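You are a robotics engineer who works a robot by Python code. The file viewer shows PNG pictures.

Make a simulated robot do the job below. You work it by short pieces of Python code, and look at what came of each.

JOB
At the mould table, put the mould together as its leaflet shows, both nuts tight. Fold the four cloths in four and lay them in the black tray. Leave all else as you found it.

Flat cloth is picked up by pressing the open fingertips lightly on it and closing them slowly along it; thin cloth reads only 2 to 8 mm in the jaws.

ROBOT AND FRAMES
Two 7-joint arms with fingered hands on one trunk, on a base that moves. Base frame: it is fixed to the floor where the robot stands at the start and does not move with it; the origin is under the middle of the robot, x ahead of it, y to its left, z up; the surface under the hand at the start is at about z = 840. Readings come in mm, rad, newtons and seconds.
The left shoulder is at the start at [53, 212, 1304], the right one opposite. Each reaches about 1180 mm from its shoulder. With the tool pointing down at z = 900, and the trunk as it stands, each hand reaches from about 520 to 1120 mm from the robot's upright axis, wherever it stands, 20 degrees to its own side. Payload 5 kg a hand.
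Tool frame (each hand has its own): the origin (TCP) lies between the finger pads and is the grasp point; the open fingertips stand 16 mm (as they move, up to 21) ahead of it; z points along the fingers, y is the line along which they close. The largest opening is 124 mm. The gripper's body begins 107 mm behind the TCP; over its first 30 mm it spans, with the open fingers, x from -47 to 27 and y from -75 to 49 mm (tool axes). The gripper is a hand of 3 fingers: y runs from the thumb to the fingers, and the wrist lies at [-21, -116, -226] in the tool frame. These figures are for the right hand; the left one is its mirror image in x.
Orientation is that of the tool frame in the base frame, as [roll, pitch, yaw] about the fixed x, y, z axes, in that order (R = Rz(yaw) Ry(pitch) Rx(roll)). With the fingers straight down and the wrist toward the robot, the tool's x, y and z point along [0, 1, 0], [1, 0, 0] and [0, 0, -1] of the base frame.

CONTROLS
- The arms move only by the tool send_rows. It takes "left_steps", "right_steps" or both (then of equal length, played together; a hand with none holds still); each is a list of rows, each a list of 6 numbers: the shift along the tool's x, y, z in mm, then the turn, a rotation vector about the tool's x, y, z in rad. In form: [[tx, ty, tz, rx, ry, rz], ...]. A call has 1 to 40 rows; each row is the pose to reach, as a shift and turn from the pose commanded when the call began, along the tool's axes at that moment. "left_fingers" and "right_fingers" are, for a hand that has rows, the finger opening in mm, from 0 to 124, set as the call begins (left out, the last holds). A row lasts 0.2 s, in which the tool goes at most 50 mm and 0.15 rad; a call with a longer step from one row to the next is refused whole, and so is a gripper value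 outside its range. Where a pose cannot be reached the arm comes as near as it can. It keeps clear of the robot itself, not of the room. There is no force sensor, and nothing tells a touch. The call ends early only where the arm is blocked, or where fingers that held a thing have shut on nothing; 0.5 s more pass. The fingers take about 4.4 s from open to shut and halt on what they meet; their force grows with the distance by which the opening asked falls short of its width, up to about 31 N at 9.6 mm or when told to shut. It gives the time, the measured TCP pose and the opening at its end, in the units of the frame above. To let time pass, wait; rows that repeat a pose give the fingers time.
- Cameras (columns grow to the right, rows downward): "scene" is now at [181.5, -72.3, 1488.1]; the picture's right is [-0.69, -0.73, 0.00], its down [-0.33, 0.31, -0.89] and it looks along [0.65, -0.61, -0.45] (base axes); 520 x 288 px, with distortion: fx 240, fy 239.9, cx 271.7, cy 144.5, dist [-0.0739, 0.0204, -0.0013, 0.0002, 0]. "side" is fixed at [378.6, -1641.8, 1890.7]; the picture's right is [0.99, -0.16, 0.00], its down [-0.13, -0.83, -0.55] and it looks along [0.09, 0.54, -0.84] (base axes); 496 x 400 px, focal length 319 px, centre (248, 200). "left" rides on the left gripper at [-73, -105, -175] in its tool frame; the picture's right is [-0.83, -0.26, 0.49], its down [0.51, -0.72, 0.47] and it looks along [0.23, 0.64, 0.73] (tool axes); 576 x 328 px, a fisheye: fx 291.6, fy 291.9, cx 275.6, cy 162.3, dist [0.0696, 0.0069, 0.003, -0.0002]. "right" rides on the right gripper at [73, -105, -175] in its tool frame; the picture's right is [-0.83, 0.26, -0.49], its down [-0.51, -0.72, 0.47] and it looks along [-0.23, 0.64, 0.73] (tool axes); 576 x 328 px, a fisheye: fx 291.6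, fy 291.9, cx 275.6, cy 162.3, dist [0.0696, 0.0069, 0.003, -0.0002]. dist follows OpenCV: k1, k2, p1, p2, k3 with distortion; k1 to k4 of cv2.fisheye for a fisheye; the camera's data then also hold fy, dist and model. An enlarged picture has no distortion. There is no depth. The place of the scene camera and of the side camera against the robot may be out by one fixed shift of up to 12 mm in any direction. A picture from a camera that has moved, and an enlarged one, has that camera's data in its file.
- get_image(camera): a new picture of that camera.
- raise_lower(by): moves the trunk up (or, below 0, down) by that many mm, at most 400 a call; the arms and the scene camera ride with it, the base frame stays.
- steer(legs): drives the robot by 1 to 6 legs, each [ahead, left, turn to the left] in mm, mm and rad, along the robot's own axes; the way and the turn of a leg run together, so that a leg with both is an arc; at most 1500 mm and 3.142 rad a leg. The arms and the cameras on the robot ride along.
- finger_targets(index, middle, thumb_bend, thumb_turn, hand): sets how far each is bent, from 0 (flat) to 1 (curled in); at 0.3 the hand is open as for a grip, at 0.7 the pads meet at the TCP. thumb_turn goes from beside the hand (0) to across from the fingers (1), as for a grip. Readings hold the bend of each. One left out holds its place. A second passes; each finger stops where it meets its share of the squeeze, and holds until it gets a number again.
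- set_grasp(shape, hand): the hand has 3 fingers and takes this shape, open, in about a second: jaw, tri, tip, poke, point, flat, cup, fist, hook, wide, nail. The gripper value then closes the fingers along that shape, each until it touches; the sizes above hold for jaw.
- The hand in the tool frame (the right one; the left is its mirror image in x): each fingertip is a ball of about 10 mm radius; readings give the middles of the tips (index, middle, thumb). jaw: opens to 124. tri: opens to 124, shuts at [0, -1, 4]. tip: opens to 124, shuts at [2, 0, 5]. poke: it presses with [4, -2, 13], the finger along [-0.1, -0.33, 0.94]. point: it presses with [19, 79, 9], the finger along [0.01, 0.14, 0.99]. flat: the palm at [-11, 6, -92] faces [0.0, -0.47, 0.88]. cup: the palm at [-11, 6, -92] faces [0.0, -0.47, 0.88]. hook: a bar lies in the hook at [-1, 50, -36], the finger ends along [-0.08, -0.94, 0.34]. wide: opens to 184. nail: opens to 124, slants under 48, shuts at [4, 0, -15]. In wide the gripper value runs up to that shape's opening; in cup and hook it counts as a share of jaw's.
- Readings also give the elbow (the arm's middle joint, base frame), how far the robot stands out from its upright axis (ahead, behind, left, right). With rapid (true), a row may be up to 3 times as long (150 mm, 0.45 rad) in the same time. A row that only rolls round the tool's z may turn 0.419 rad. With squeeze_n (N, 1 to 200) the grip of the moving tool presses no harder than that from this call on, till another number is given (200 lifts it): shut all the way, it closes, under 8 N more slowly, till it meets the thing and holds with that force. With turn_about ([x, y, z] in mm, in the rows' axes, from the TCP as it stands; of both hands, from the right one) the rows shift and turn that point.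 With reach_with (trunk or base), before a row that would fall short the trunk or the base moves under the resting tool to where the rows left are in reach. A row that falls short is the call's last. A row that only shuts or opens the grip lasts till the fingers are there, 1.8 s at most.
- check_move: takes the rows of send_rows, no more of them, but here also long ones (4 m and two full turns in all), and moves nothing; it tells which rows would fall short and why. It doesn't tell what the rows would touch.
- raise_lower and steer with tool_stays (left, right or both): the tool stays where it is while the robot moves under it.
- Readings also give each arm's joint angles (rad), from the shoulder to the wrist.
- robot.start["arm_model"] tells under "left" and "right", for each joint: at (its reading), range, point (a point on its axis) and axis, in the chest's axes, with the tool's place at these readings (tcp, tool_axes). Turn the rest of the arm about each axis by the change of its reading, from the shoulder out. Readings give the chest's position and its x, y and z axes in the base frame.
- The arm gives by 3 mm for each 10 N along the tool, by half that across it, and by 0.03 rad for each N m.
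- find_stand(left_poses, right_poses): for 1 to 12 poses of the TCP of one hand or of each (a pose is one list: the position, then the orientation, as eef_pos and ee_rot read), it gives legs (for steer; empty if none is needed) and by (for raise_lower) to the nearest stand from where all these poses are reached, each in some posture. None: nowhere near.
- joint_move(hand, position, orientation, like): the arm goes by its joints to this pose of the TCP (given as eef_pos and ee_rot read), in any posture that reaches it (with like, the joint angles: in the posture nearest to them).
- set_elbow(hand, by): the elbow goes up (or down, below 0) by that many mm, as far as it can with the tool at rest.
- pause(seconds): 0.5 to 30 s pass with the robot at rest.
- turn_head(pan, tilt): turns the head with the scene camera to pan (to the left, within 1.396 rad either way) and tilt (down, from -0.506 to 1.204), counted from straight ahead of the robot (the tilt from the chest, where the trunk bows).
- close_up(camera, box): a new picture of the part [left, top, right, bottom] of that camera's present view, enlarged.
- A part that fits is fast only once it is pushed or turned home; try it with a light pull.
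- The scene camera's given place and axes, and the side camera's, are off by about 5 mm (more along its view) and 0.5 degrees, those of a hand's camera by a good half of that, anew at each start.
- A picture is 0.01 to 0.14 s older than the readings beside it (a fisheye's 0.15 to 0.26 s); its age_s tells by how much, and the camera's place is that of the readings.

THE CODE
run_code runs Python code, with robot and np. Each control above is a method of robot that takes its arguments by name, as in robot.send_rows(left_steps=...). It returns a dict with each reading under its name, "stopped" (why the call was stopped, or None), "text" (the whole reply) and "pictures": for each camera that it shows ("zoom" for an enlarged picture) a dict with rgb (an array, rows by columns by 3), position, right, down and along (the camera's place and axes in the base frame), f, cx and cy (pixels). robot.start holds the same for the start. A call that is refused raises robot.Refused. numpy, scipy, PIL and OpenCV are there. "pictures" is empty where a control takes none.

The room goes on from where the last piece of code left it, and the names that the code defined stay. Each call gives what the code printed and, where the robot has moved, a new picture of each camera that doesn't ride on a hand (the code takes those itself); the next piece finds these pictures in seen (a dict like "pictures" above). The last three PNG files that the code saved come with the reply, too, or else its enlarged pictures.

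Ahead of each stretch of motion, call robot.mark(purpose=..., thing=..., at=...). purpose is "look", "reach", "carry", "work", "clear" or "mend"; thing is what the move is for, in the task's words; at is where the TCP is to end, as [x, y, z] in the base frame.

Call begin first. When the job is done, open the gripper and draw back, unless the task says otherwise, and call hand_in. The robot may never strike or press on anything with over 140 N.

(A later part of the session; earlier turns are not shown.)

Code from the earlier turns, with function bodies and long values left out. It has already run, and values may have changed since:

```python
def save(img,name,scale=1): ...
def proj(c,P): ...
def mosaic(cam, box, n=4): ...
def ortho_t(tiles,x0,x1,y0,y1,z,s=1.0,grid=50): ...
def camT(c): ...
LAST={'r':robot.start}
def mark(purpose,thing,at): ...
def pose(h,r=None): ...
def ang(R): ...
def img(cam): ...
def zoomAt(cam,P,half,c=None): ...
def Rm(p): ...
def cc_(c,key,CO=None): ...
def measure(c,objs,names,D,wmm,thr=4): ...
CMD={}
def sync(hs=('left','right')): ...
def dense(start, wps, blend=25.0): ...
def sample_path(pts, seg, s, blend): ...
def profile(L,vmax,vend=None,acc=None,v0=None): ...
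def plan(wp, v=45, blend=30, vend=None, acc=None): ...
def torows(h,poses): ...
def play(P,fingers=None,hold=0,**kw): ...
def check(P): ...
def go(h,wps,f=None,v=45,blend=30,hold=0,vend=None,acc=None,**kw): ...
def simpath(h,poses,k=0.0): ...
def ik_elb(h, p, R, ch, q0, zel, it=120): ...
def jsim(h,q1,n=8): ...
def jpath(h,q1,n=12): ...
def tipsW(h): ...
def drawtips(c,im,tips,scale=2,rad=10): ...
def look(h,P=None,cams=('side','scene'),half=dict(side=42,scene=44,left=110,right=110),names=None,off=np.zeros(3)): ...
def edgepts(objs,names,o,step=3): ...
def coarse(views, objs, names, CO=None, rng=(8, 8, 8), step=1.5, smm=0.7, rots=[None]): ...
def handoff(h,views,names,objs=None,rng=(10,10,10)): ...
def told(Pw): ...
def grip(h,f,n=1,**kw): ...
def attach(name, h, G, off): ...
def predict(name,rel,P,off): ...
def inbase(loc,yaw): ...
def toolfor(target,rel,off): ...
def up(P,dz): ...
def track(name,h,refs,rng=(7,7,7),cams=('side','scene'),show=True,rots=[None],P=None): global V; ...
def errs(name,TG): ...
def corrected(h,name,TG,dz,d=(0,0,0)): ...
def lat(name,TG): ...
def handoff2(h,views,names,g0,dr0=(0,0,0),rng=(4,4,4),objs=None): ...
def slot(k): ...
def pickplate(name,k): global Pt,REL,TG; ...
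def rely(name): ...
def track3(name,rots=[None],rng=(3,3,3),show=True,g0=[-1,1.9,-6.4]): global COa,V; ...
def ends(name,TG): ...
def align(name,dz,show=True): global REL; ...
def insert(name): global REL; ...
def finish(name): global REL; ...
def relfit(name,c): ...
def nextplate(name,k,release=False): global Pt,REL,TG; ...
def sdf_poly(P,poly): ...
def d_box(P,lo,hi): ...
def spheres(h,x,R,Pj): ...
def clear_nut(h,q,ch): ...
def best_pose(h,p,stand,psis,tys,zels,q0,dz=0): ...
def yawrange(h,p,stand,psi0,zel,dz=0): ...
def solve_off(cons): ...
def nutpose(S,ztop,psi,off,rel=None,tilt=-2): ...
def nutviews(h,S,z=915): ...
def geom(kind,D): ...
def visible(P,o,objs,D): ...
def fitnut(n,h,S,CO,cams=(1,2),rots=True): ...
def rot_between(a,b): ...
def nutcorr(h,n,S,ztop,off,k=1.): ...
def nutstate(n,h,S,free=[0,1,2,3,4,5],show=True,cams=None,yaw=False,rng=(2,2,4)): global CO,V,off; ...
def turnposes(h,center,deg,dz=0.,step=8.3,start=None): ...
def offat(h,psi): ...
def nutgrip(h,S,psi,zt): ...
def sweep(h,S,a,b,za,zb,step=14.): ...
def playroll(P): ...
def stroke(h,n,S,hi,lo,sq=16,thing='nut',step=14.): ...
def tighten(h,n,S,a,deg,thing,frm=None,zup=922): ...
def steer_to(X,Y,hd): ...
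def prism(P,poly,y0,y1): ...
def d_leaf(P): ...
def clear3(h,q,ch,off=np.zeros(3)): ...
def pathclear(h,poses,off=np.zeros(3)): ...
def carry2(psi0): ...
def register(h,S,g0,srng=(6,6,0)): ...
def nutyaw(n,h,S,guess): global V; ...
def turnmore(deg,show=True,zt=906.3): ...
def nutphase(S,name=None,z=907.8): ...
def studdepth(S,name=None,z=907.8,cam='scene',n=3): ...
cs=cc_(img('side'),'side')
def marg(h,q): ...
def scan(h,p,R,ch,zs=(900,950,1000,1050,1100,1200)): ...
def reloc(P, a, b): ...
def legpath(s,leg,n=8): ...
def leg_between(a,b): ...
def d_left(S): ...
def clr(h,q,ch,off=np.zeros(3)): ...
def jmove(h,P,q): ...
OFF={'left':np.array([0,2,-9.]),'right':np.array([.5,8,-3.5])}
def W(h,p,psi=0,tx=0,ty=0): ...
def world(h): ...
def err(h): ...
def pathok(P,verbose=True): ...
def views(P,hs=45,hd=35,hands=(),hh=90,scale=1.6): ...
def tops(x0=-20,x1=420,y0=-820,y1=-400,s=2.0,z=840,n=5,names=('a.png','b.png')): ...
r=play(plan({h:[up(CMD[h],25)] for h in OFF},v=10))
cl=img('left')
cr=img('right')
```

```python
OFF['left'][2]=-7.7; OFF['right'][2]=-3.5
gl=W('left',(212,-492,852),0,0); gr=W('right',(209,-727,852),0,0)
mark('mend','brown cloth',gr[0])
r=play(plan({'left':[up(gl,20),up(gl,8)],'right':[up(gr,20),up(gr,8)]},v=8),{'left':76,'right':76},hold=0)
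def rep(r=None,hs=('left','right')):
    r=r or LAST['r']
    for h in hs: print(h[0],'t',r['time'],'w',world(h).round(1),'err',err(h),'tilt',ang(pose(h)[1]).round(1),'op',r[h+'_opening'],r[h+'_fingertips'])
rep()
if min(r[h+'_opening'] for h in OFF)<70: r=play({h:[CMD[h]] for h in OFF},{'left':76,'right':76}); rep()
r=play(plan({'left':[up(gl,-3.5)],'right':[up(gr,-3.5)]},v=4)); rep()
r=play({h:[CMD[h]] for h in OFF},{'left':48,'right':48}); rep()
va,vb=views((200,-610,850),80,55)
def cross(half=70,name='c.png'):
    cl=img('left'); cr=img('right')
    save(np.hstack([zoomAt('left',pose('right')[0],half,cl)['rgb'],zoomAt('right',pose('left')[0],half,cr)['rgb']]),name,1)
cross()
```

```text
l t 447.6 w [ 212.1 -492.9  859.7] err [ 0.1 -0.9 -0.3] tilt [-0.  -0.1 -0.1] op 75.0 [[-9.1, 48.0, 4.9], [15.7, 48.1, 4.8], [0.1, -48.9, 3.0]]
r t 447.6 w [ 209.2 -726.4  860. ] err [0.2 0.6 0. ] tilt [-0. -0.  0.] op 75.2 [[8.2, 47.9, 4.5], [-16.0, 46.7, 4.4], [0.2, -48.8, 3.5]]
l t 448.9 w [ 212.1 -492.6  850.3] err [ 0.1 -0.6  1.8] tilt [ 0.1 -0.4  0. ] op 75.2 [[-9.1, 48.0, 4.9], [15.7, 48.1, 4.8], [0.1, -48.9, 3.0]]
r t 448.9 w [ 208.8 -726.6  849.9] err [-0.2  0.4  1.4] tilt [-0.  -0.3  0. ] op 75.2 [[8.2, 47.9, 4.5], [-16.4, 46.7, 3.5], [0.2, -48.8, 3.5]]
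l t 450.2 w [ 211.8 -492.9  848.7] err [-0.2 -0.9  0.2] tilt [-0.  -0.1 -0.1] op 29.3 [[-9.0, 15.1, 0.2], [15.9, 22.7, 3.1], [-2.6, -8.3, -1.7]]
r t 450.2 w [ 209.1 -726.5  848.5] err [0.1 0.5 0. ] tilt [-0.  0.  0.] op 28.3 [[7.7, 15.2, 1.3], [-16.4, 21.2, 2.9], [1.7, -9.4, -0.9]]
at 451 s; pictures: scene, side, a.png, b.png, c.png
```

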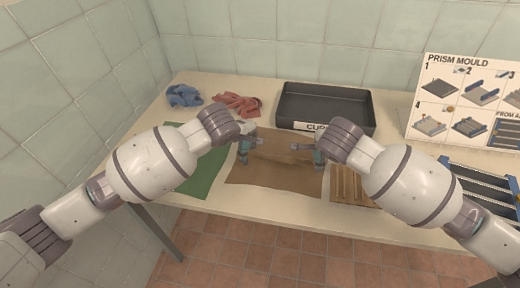

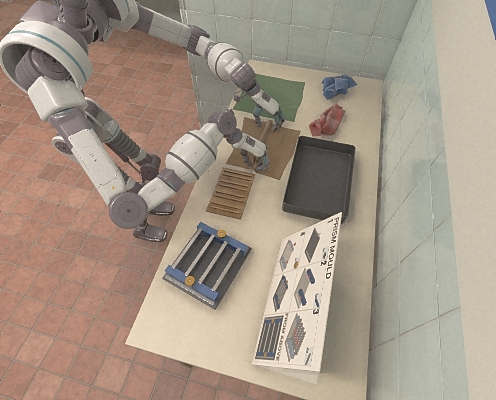

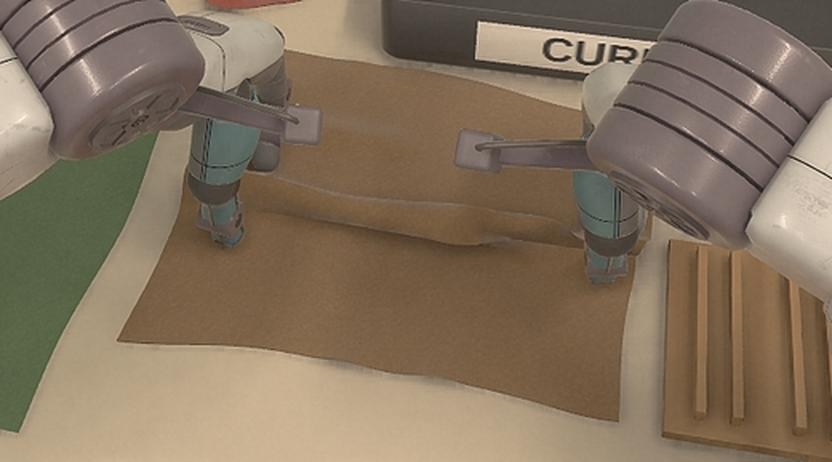

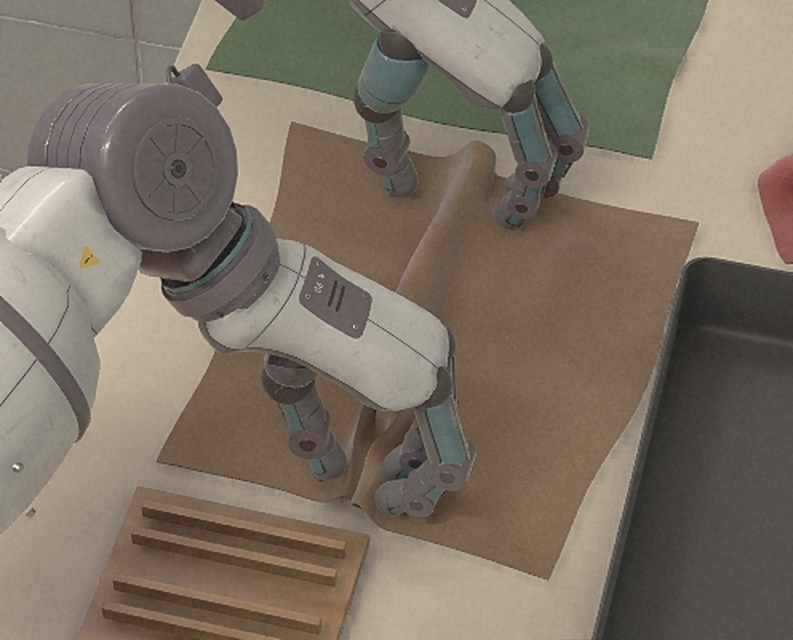

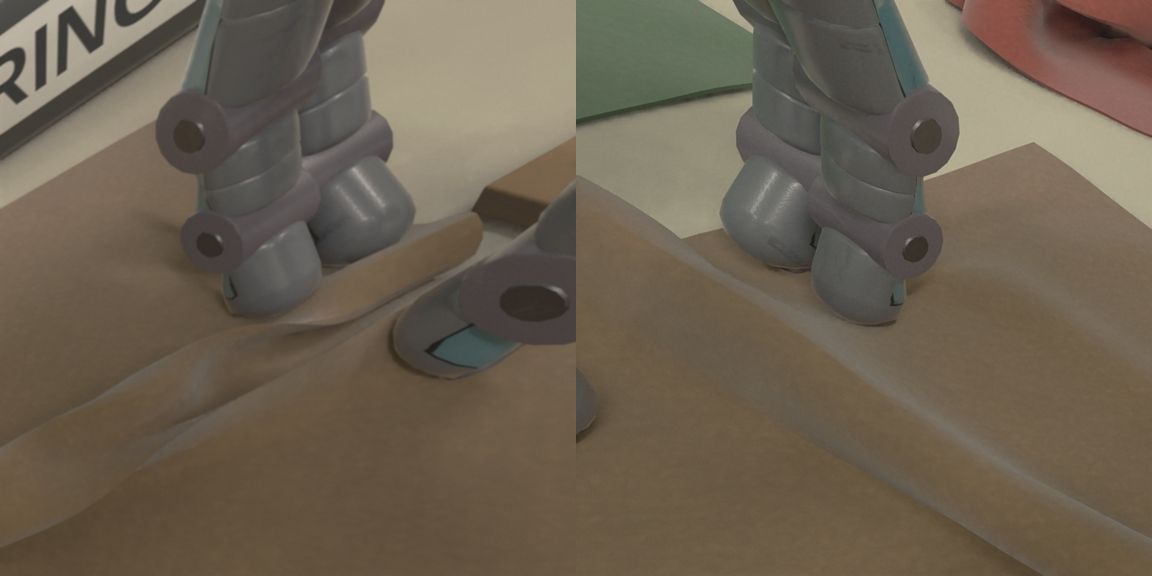

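```python
mark('work','brown cloth',CMD['right'][0])
r=play({h:[CMD[h]] for h in OFF},{'left':0,'right':0}); rep()
va,vb=views((200,-610,850),80,55); cross()
```

```text
l t 456.4 w [ 212.  -493.   850.2] err [ 0.  -1.   1.7] tilt [-0.  -0.3  0. ] op 48.9 [[-9.3, 34.0, 5.6], [14.9, 34.0, 5.1], [0.0, -34.7, 3.3]]
r t 456.4 w [ 208.7 -726.1  851.2] err [-0.3  0.9  2.7] tilt [ 0.1 -0.2  0. ] op 0.0 [[12.8, 0.2, 2.9], [-16.9, 9.7, 3.8], [-1.5, -1.7, 0.3]]
at 456 s; pictures: scene, side, a.png, b.png, c.png
```

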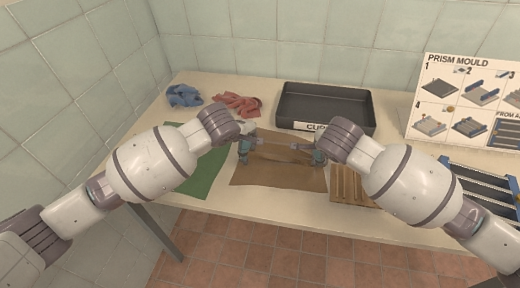

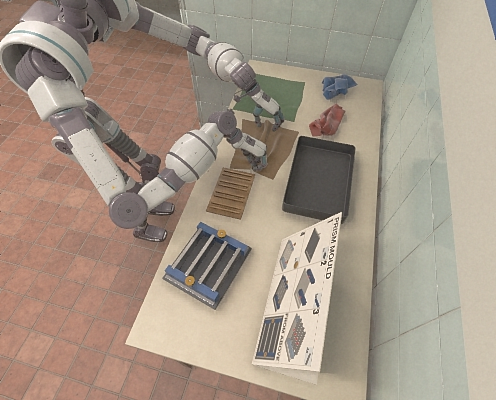

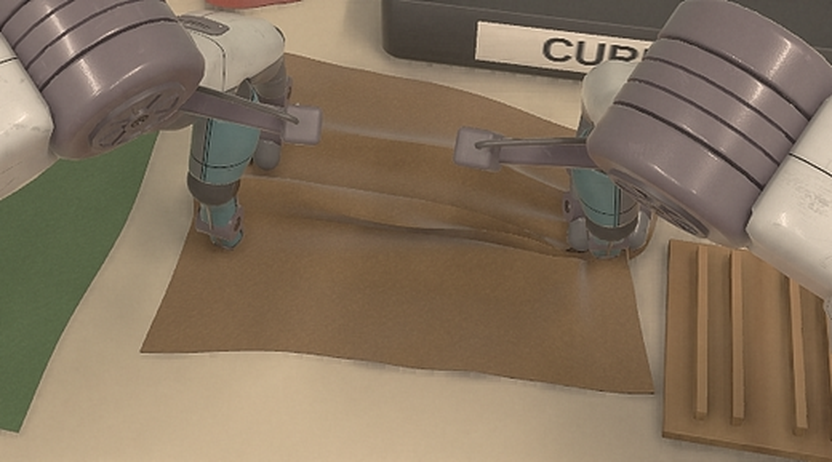

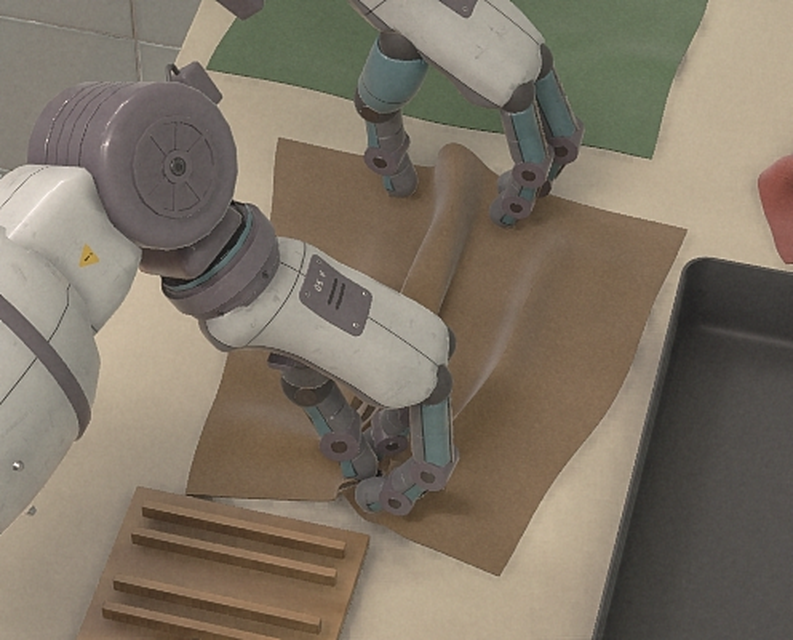

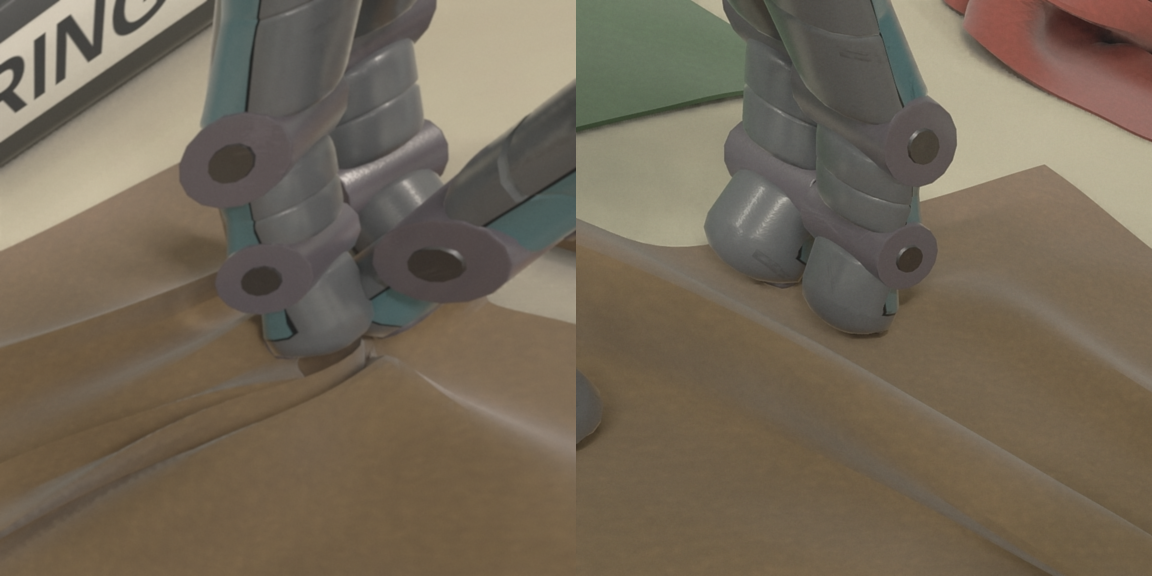

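```python
r=play({'left':[CMD['left']]},{'left':0}); rep(); print(r['text'][:1500])
va,vb=views((200,-610,850),80,55); cross()
```

```text
l t 456.9 w [ 211.8 -493.3  850.7] err [-0.2 -1.3  2.2] tilt [-0.  -0.2 -0.1] op 46.3 [[-9.3, 34.0, 5.6], [15.4, 33.8, 4.4], [-0.3, -34.3, 4.2]]
r t 456.9 w [ 208.6 -726.1  851.2] err [-0.4  0.9  2.7] tilt [ 0.1 -0.2  0. ] op 0.0 [[12.8, 0.2, 2.9], [-16.9, 9.7, 3.8], [-1.5, -1.7, 0.3]]
time: 456.9
left_eef_pos: [636.5, -597.3, 858.4]
left_ee_rot: [3.138, 0.002, 1.15]
left_opening: 46.3
left_shape: jaw
left_bend: [0.54, 0.54, 0.56, 1.0]
left_fingertips: [[-9.3, 34.0, 5.6], [15.4, 33.8, 4.4], [-0.3, -34.3, 4.2]]
left_joint angles: [1.077, 0.661, -0.934, 1.888, 0.49, -1.316, 0.819]
left_elbow: [365.2, -128.9, 1014.9]
right_eef_pos: [535.7, -813.9, 854.7]
right_ee_rot: [3.138, 0.0, 1.152]
right_opening: 0.0
right_shape: jaw
right_bend: [0.72, 0.7, 0.74, 1.0]
right_fingertips: [[12.8, 0.2, 2.9], [-16.9, 9.7, 3.8], [-1.5, -1.7, 0.3]]
right_joint angles: [1.028, 0.677, -0.942, 1.988, 0.351, -1.503, 1.11]
right_elbow: [79.0, -1057.0, 1004.9]
left joints allow a turn about the tool's z of: [3.665, -1.047]
trunk travel left (down, up): [-490.0, 73.0]
robot x, y, heading: [-84.9, -501.7, -0.283]
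stands out: [800.0, 260.0, 570.0, 580.0]
chest position: [-51.1, -511.0, 1308.5]
chest axes: [[0.897, -0.2592, -0.3581], [0.2776, 0.9607, 0.0], [0.3441, -0.0994, 0.9337]]
head pan, tilt: [0.051, 0.819]
at 457 s; pictures: scene, side, a.png, b.png, c.png
```

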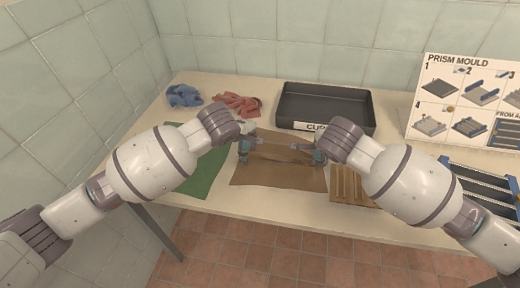

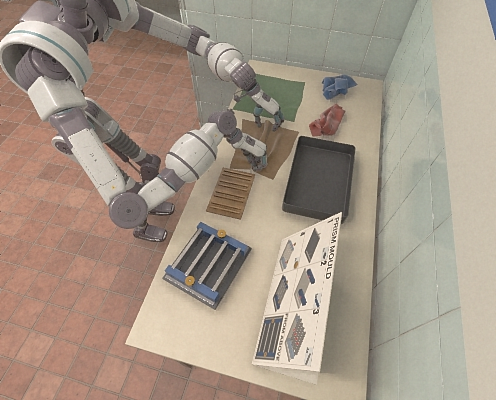

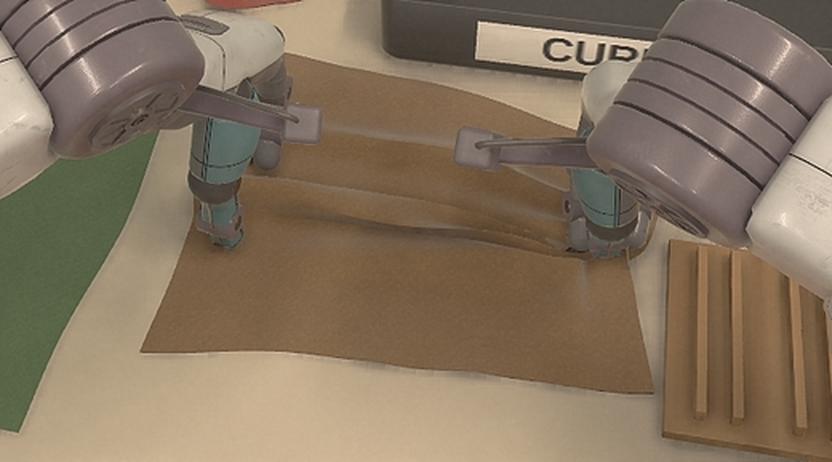

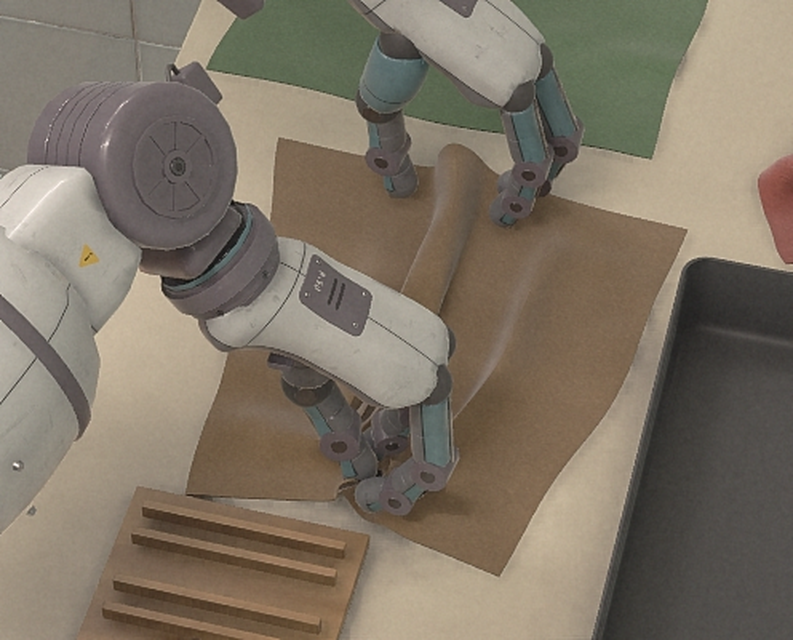

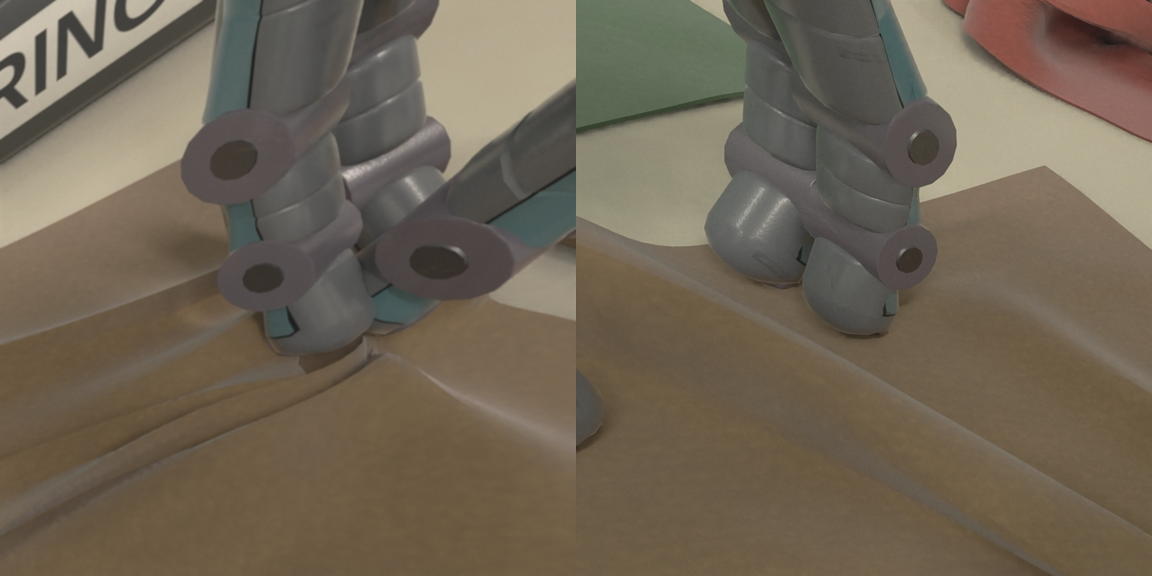

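```python
r=play({'left':[up(CMD['left'],1.9)]*2},{'left':0}); rep()
if r['left_opening']>12: r=play({'left':[CMD['left']]},{'left':0}); rep()
va,vb=views((200,-610,850),80,55); cross()
```

```text
l t 457.6 w [ 211.7 -492.8  851.1] err [-0.3 -0.8  0.7] tilt [-0.  -0.2  0. ] op 46.6 [[-9.3, 34.0, 5.6], [15.4, 33.8, 4.4], [0.4, -35.5, 3.9]]
r t 457.6 w [ 208.7 -726.1  851.2] err [-0.3  0.9  2.7] tilt [ 0.1 -0.2  0. ] op 0.0 [[12.8, 0.2, 2.9], [-16.9, 9.7, 3.8], [-1.5, -1.7, 0.3]]
l t 458.0 w [ 211.8 -492.6  851.1] err [-0.2 -0.6  0.7] tilt [-0.  -0.2  0. ] op 46.8 [[-9.3, 34.0, 5.6], [15.4, 33.8, 4.4], [0.4, -35.5, 3.9]]
r t 458.0 w [ 208.7 -726.1  851.2] err [-0.3  0.9  2.7] tilt [ 0.1 -0.2  0. ] op 0.0 [[12.8, 0.2, 2.9], [-16.9, 9.7, 3.8], [-1.5, -1.7, 0.3]]
at 458 s; pictures: scene, side, a.png, b.png, c.png
```

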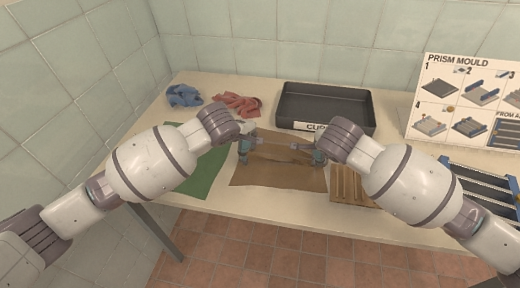

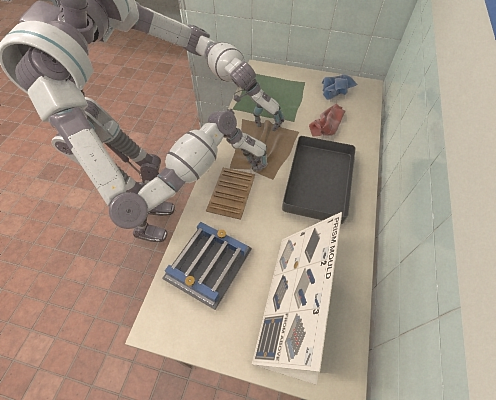

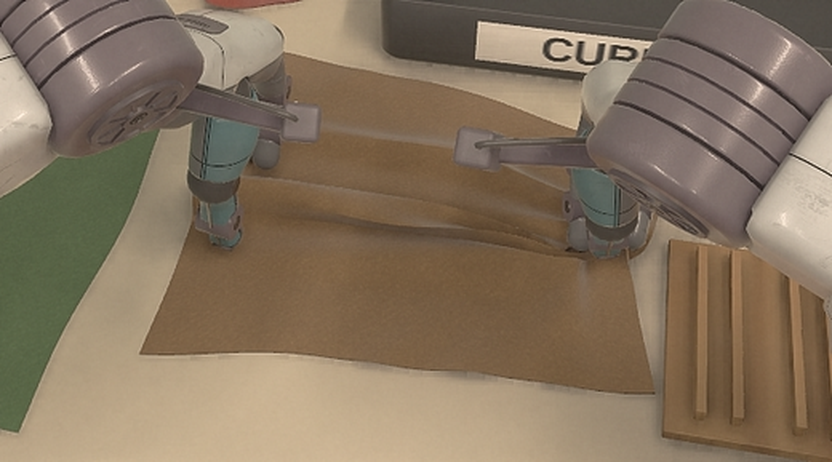

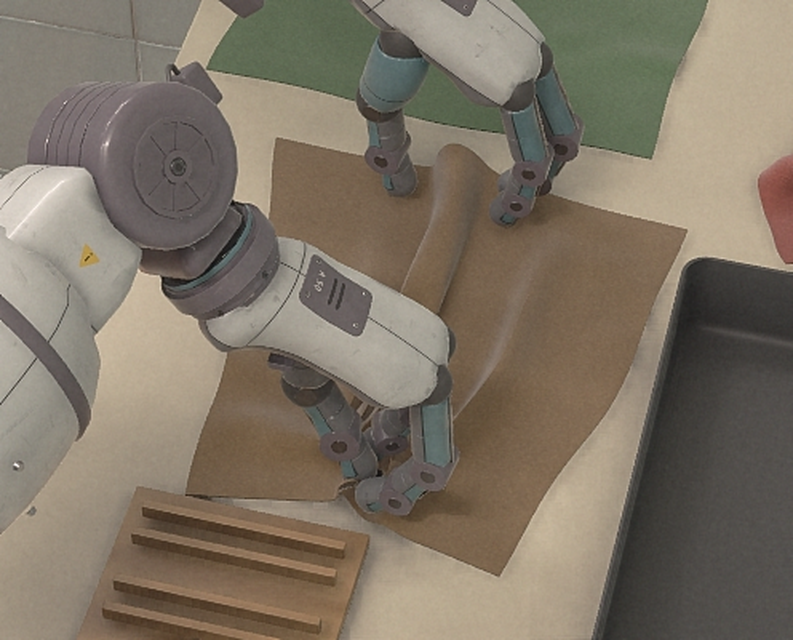

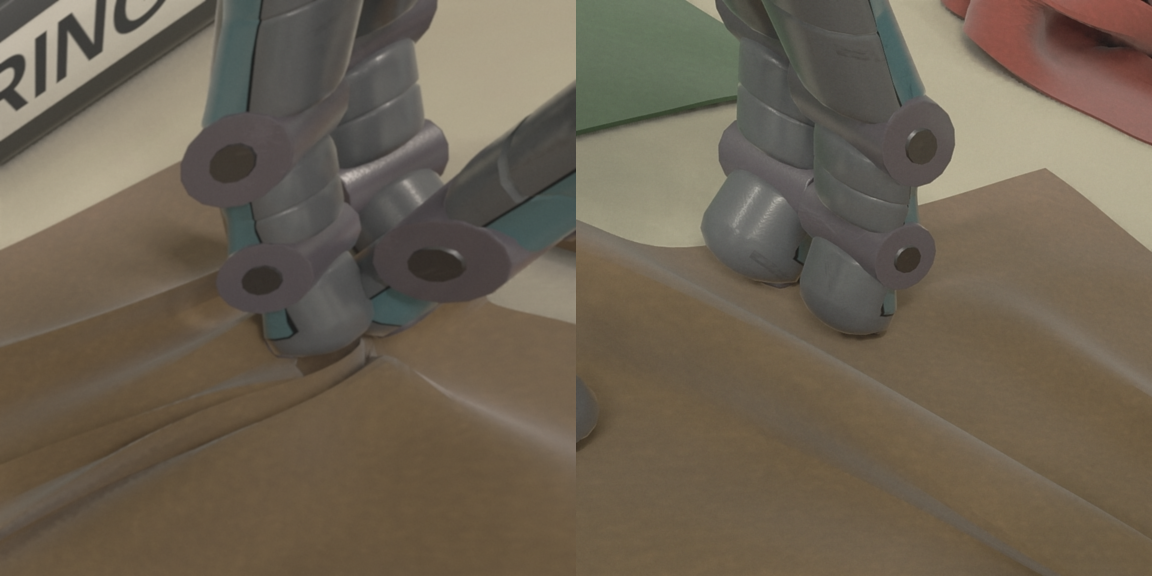

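```python
r=play({'left':[up(CMD['left'],1.5)]*2},{'left':0}); rep()
if r['left_opening']>12: r=play({'left':[CMD['left']]},{'left':0}); rep()
va,vb=views((200,-610,850),80,55); cross()
```

```text
l t 458.7 w [ 211.9 -493.   851.9] err [-0.1 -1.   0. ] tilt [-0.  -0.1  0. ] op 46.8 [[-9.3, 34.0, 5.6], [15.4, 33.8, 4.4], [0.4, -35.5, 3.9]]
r t 458.7 w [ 208.8 -726.2  851.2] err [-0.2  0.8  2.7] tilt [ 0.1 -0.1  0. ] op 0.0 [[12.8, 0.2, 2.9], [-16.9, 9.7, 3.8], [-1.5, -1.7, 0.3]]
l t 459.3 w [ 212.1 -493.1  852. ] err [ 0.1 -1.1  0.1] tilt [-0.  -0.1 -0.1] op 46.8 [[-9.3, 34.0, 5.6], [15.4, 33.8, 4.4], [0.4, -35.5, 3.9]]
r t 459.3 w [ 208.8 -726.2  851.1] err [-0.2  0.8  2.6] tilt [ 0.1 -0.1  0. ] op 0.0 [[12.8, 0.2, 2.9], [-16.9, 9.7, 3.8], [-1.5, -1.7, 0.3]]
at 463 s; pictures: scene, side, a.png, b.png, c.png
```

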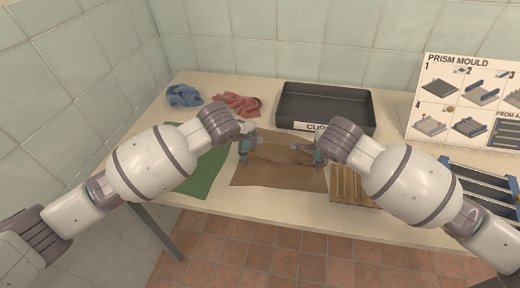

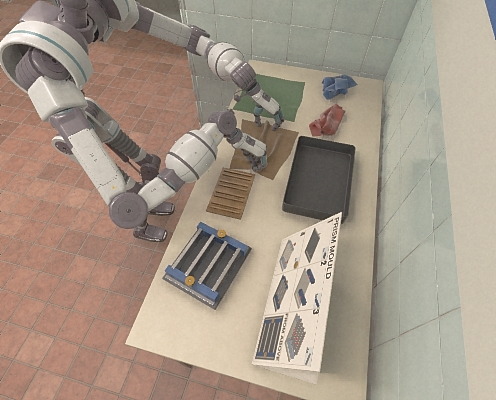

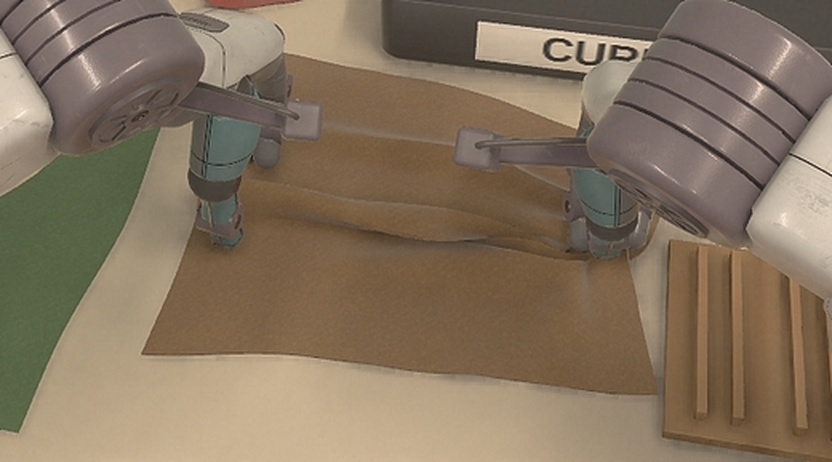

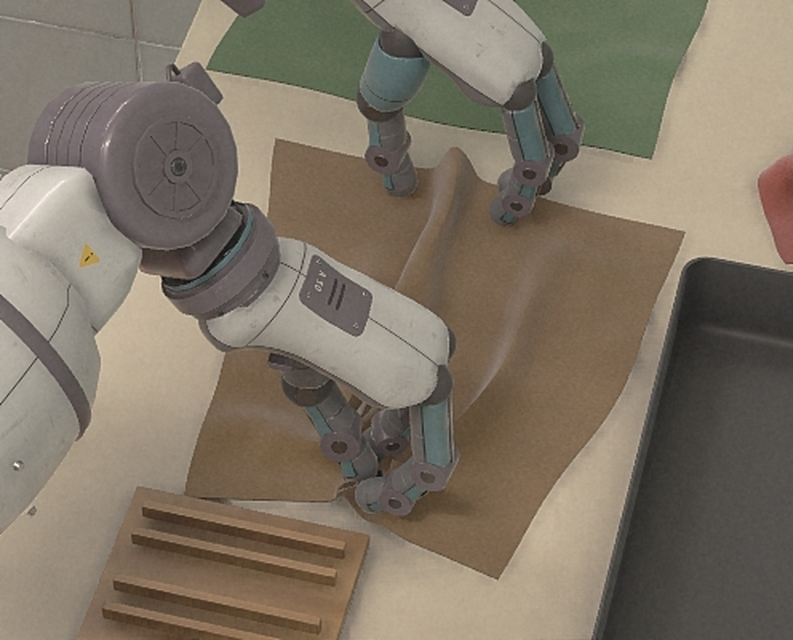

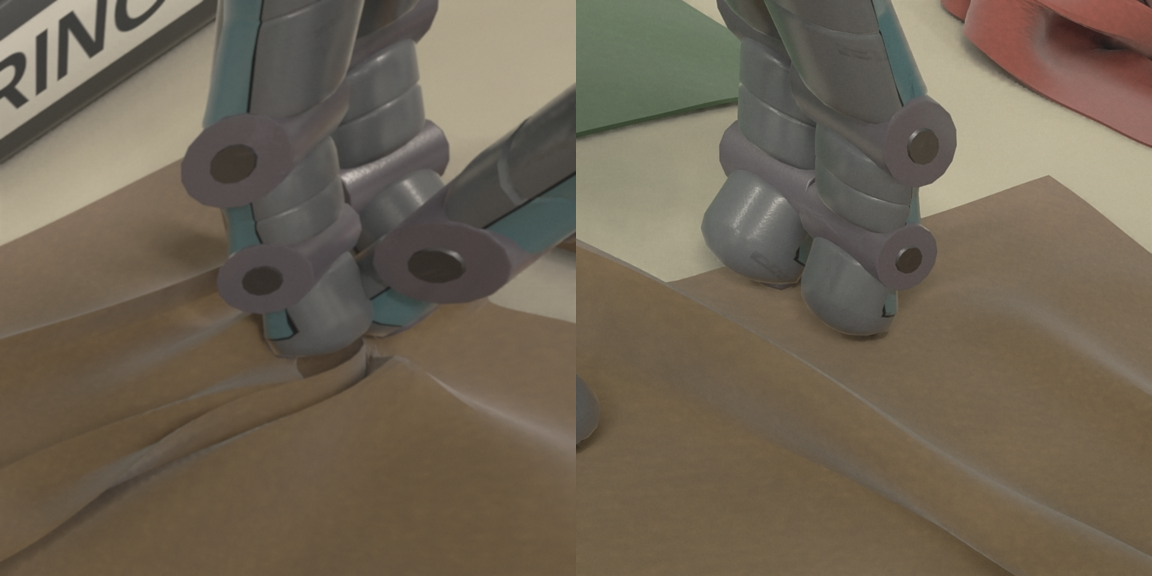

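```python
mark('mend','brown cloth',CMD['left'][0])
r=play({'left':[CMD['left']]},{'left':56}); rep(hs=['left'])
r=play({'left':[CMD['left']]},{'left':0}); rep(hs=['left'])
if r['left_opening']>12: r=play({'left':[CMD['left']]},{'left':0}); rep(hs=['left'])
va,vb=views((200,-610,850),80,55); cross()
```

```text
l t 464.6 w [ 212.  -493.1  851.9] err [-0.  -1.1  0. ] tilt [-0.  -0.1 -0.1] op 53.2 [[-8.8, 36.8, 5.1], [15.9, 37.9, 5.1], [-0.2, -39.6, 3.6]]
l t 467.5 w [ 211.9 -493.1  852.7] err [-0.1 -1.1  0.8] tilt [-0.  -0.1 -0.1] op 0.0 [[-7.1, 8.7, 6.0], [17.8, 1.9, 4.8], [0.5, -9.7, 3.5]]
at 468 s; pictures: scene, side, a.png, b.png, c.png
```

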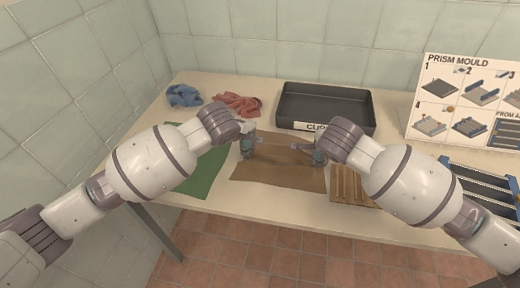

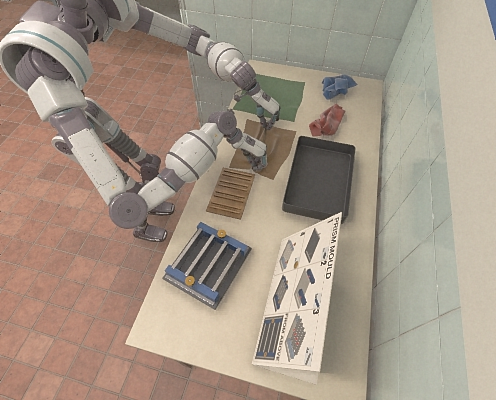

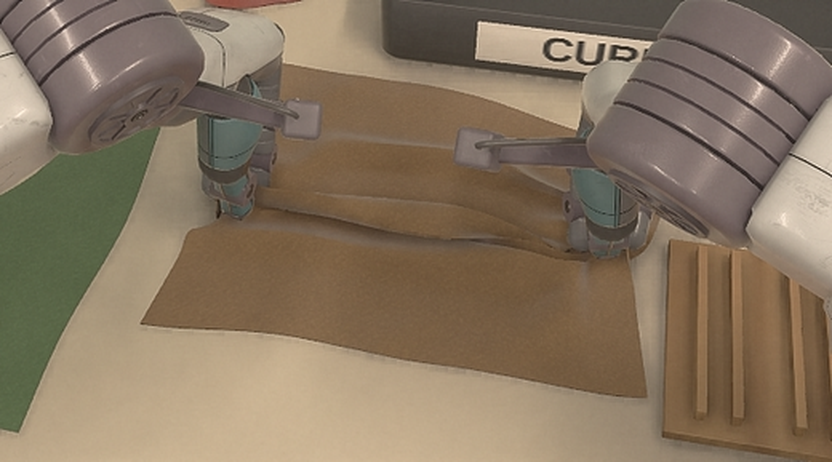

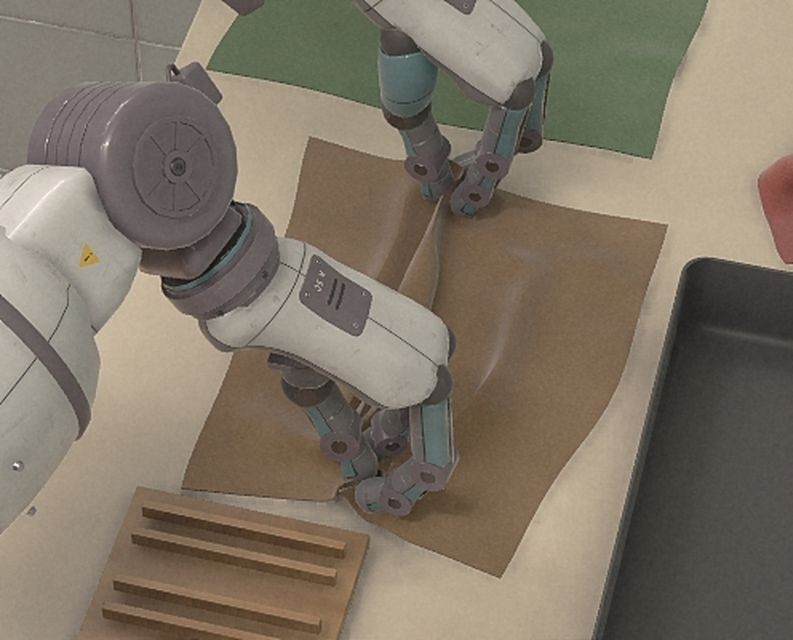

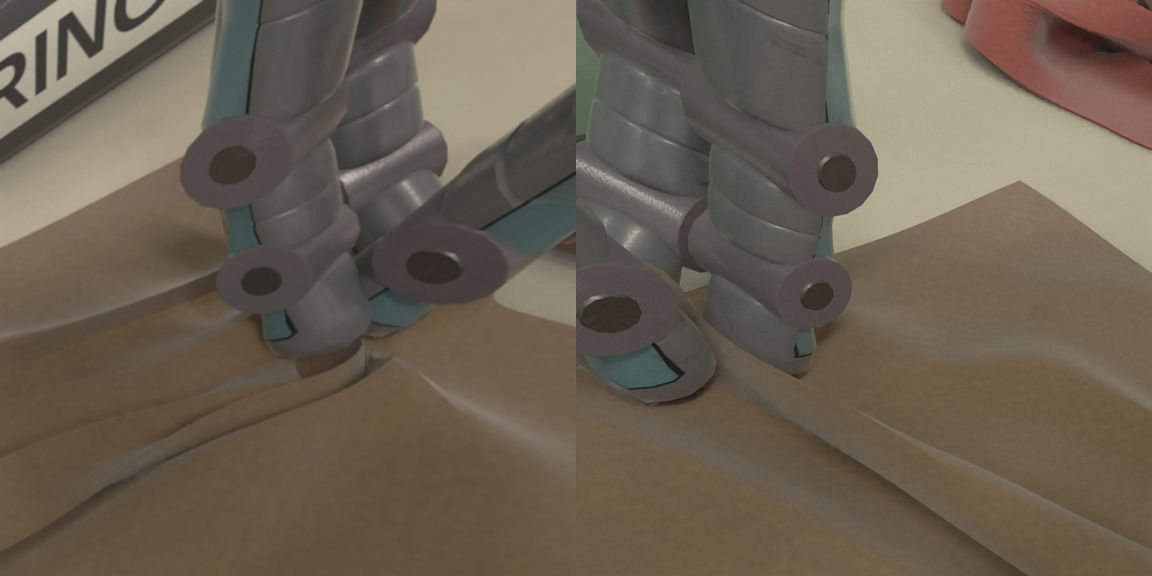

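```python
mark('carry','brown cloth',up(CMD['right'],14)[0])
r=play(plan({'right':[up(CMD['right'],16)]},v=8)); rep(hs=['right'])
va,vb=views((210,-700,850),50,32); cross()
```

```text
r t 469.2 w [ 209.6 -726.6  865.3] err [0.6 0.4 0.8] tilt [ 0.1 -0.1  0. ] op 0.0 [[8.8, 2.5, 3.8], [-16.2, 9.6, 5.4], [-2.3, -1.3, -0.7]]
at 469 s; pictures: scene, side, a.png, b.png, c.png
```

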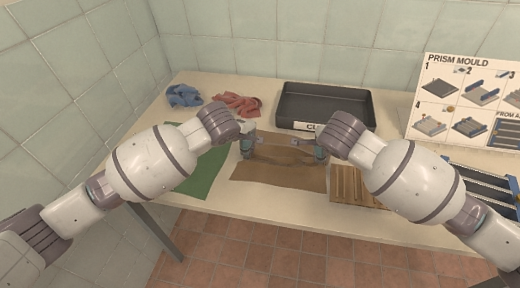

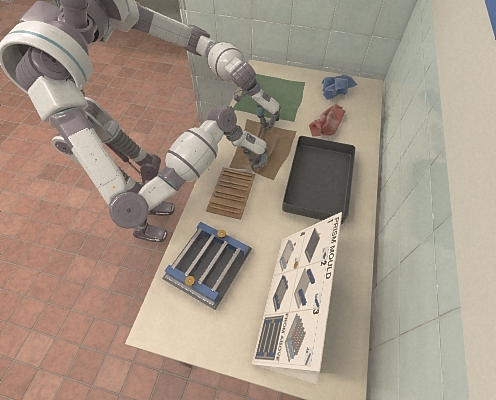

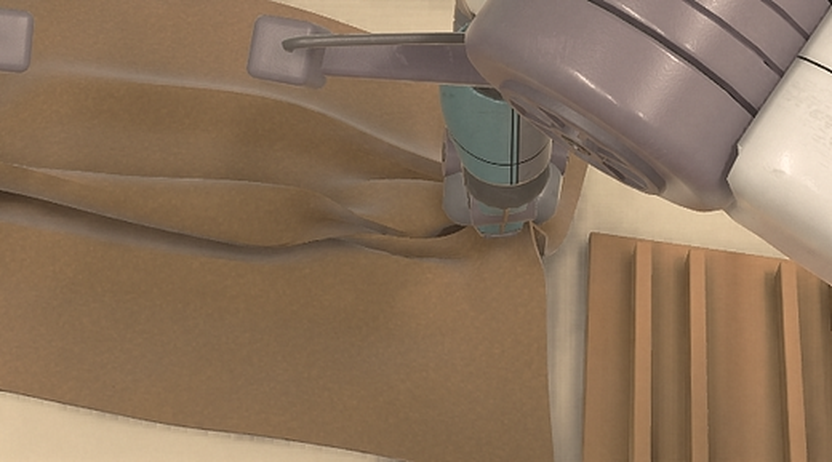

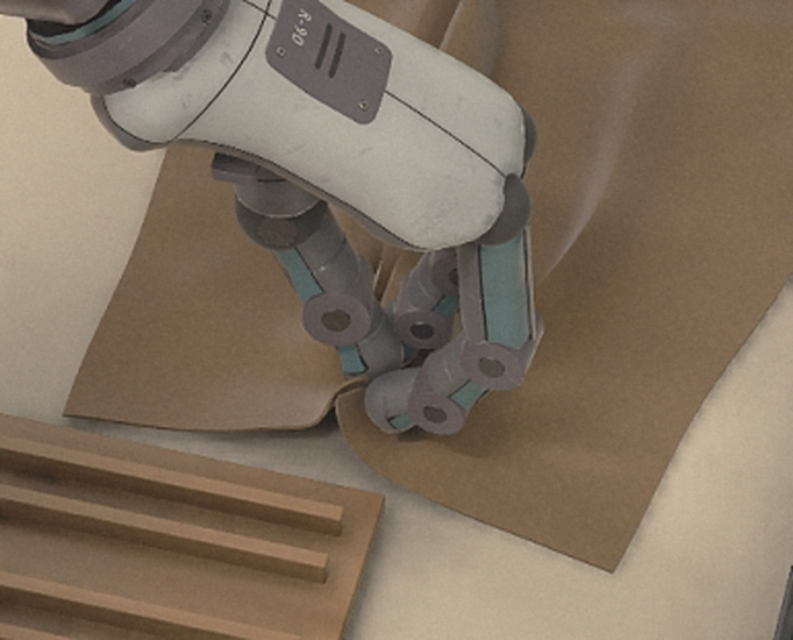

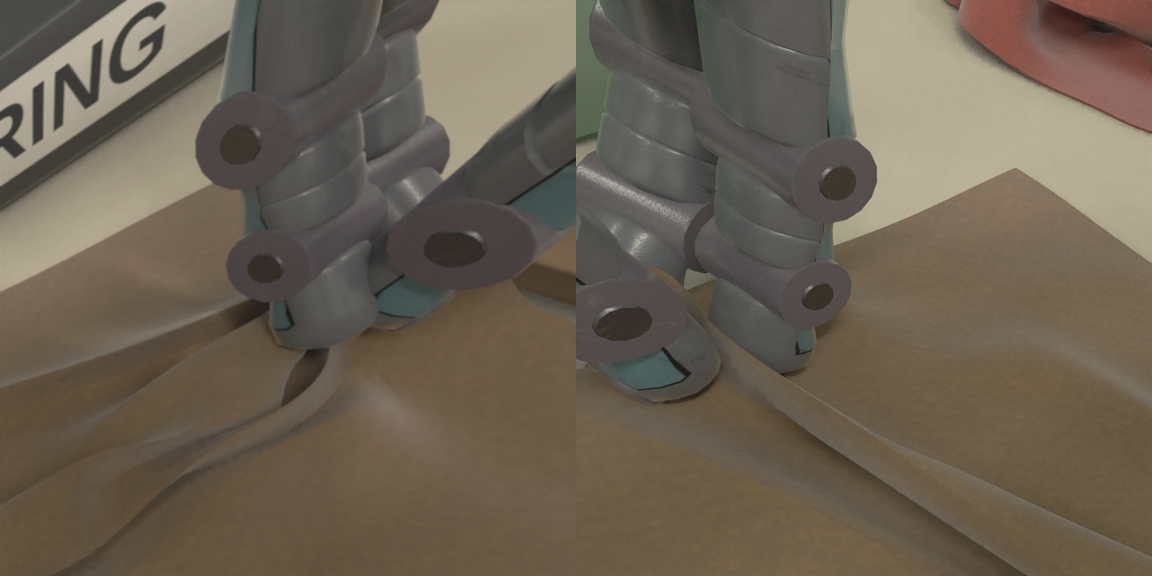

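```python
tl=W('left',(235,-491,1005),0,-15); tr=W('right',(233,-728,1005),0,-15)
P=plan({'left':[W('left',(212,-492,900),0,-3),tl],'right':[W('right',(210,-727,900),0,-3),tr]},v=22)
assert pathok(P)
mark('carry','brown cloth',tr[0])
r=play(P); rep()
va,vb=views((230,-610,930),85,55); cross(130)
```

```text
left 9 rows {'leaf': 529, 'back': 442, 'left': 175, 'table': 35} err 0.0 marg 0.45 elb [-212. -159. 1052.] q [ 1.17  0.7  -0.85  2.06  0.42 -1.36  0.86]
right 9 rows {'leaf': 302, 'back': 444, 'left': 712, 'table': 45} err 0.0 marg 0.36 elb [  -79. -1150.  1046.] q [ 1.15  0.7  -0.89  2.16  0.26 -1.61  1.11]
l t 471.8 w [ 235.  -492.1 1005. ] err [-0.  -1.1  0. ] tilt [ -0.  -14.9   0.3] op 0.0 [[-8.6, 7.8, 5.3], [16.9, 0.9, 4.2], [0.5, -9.7, 3.5]]
r t 471.8 w [ 233.4 -727.5 1005.6] err [0.4 0.5 0.6] tilt [ -0.2 -15.1   0.1] op 0.0 [[8.9, 3.1, 4.5], [-16.2, 9.6, 5.4], [-3.0, -1.1, -0.3]]
at 473 s; pictures: scene, side, a.png, b.png, c.png
```

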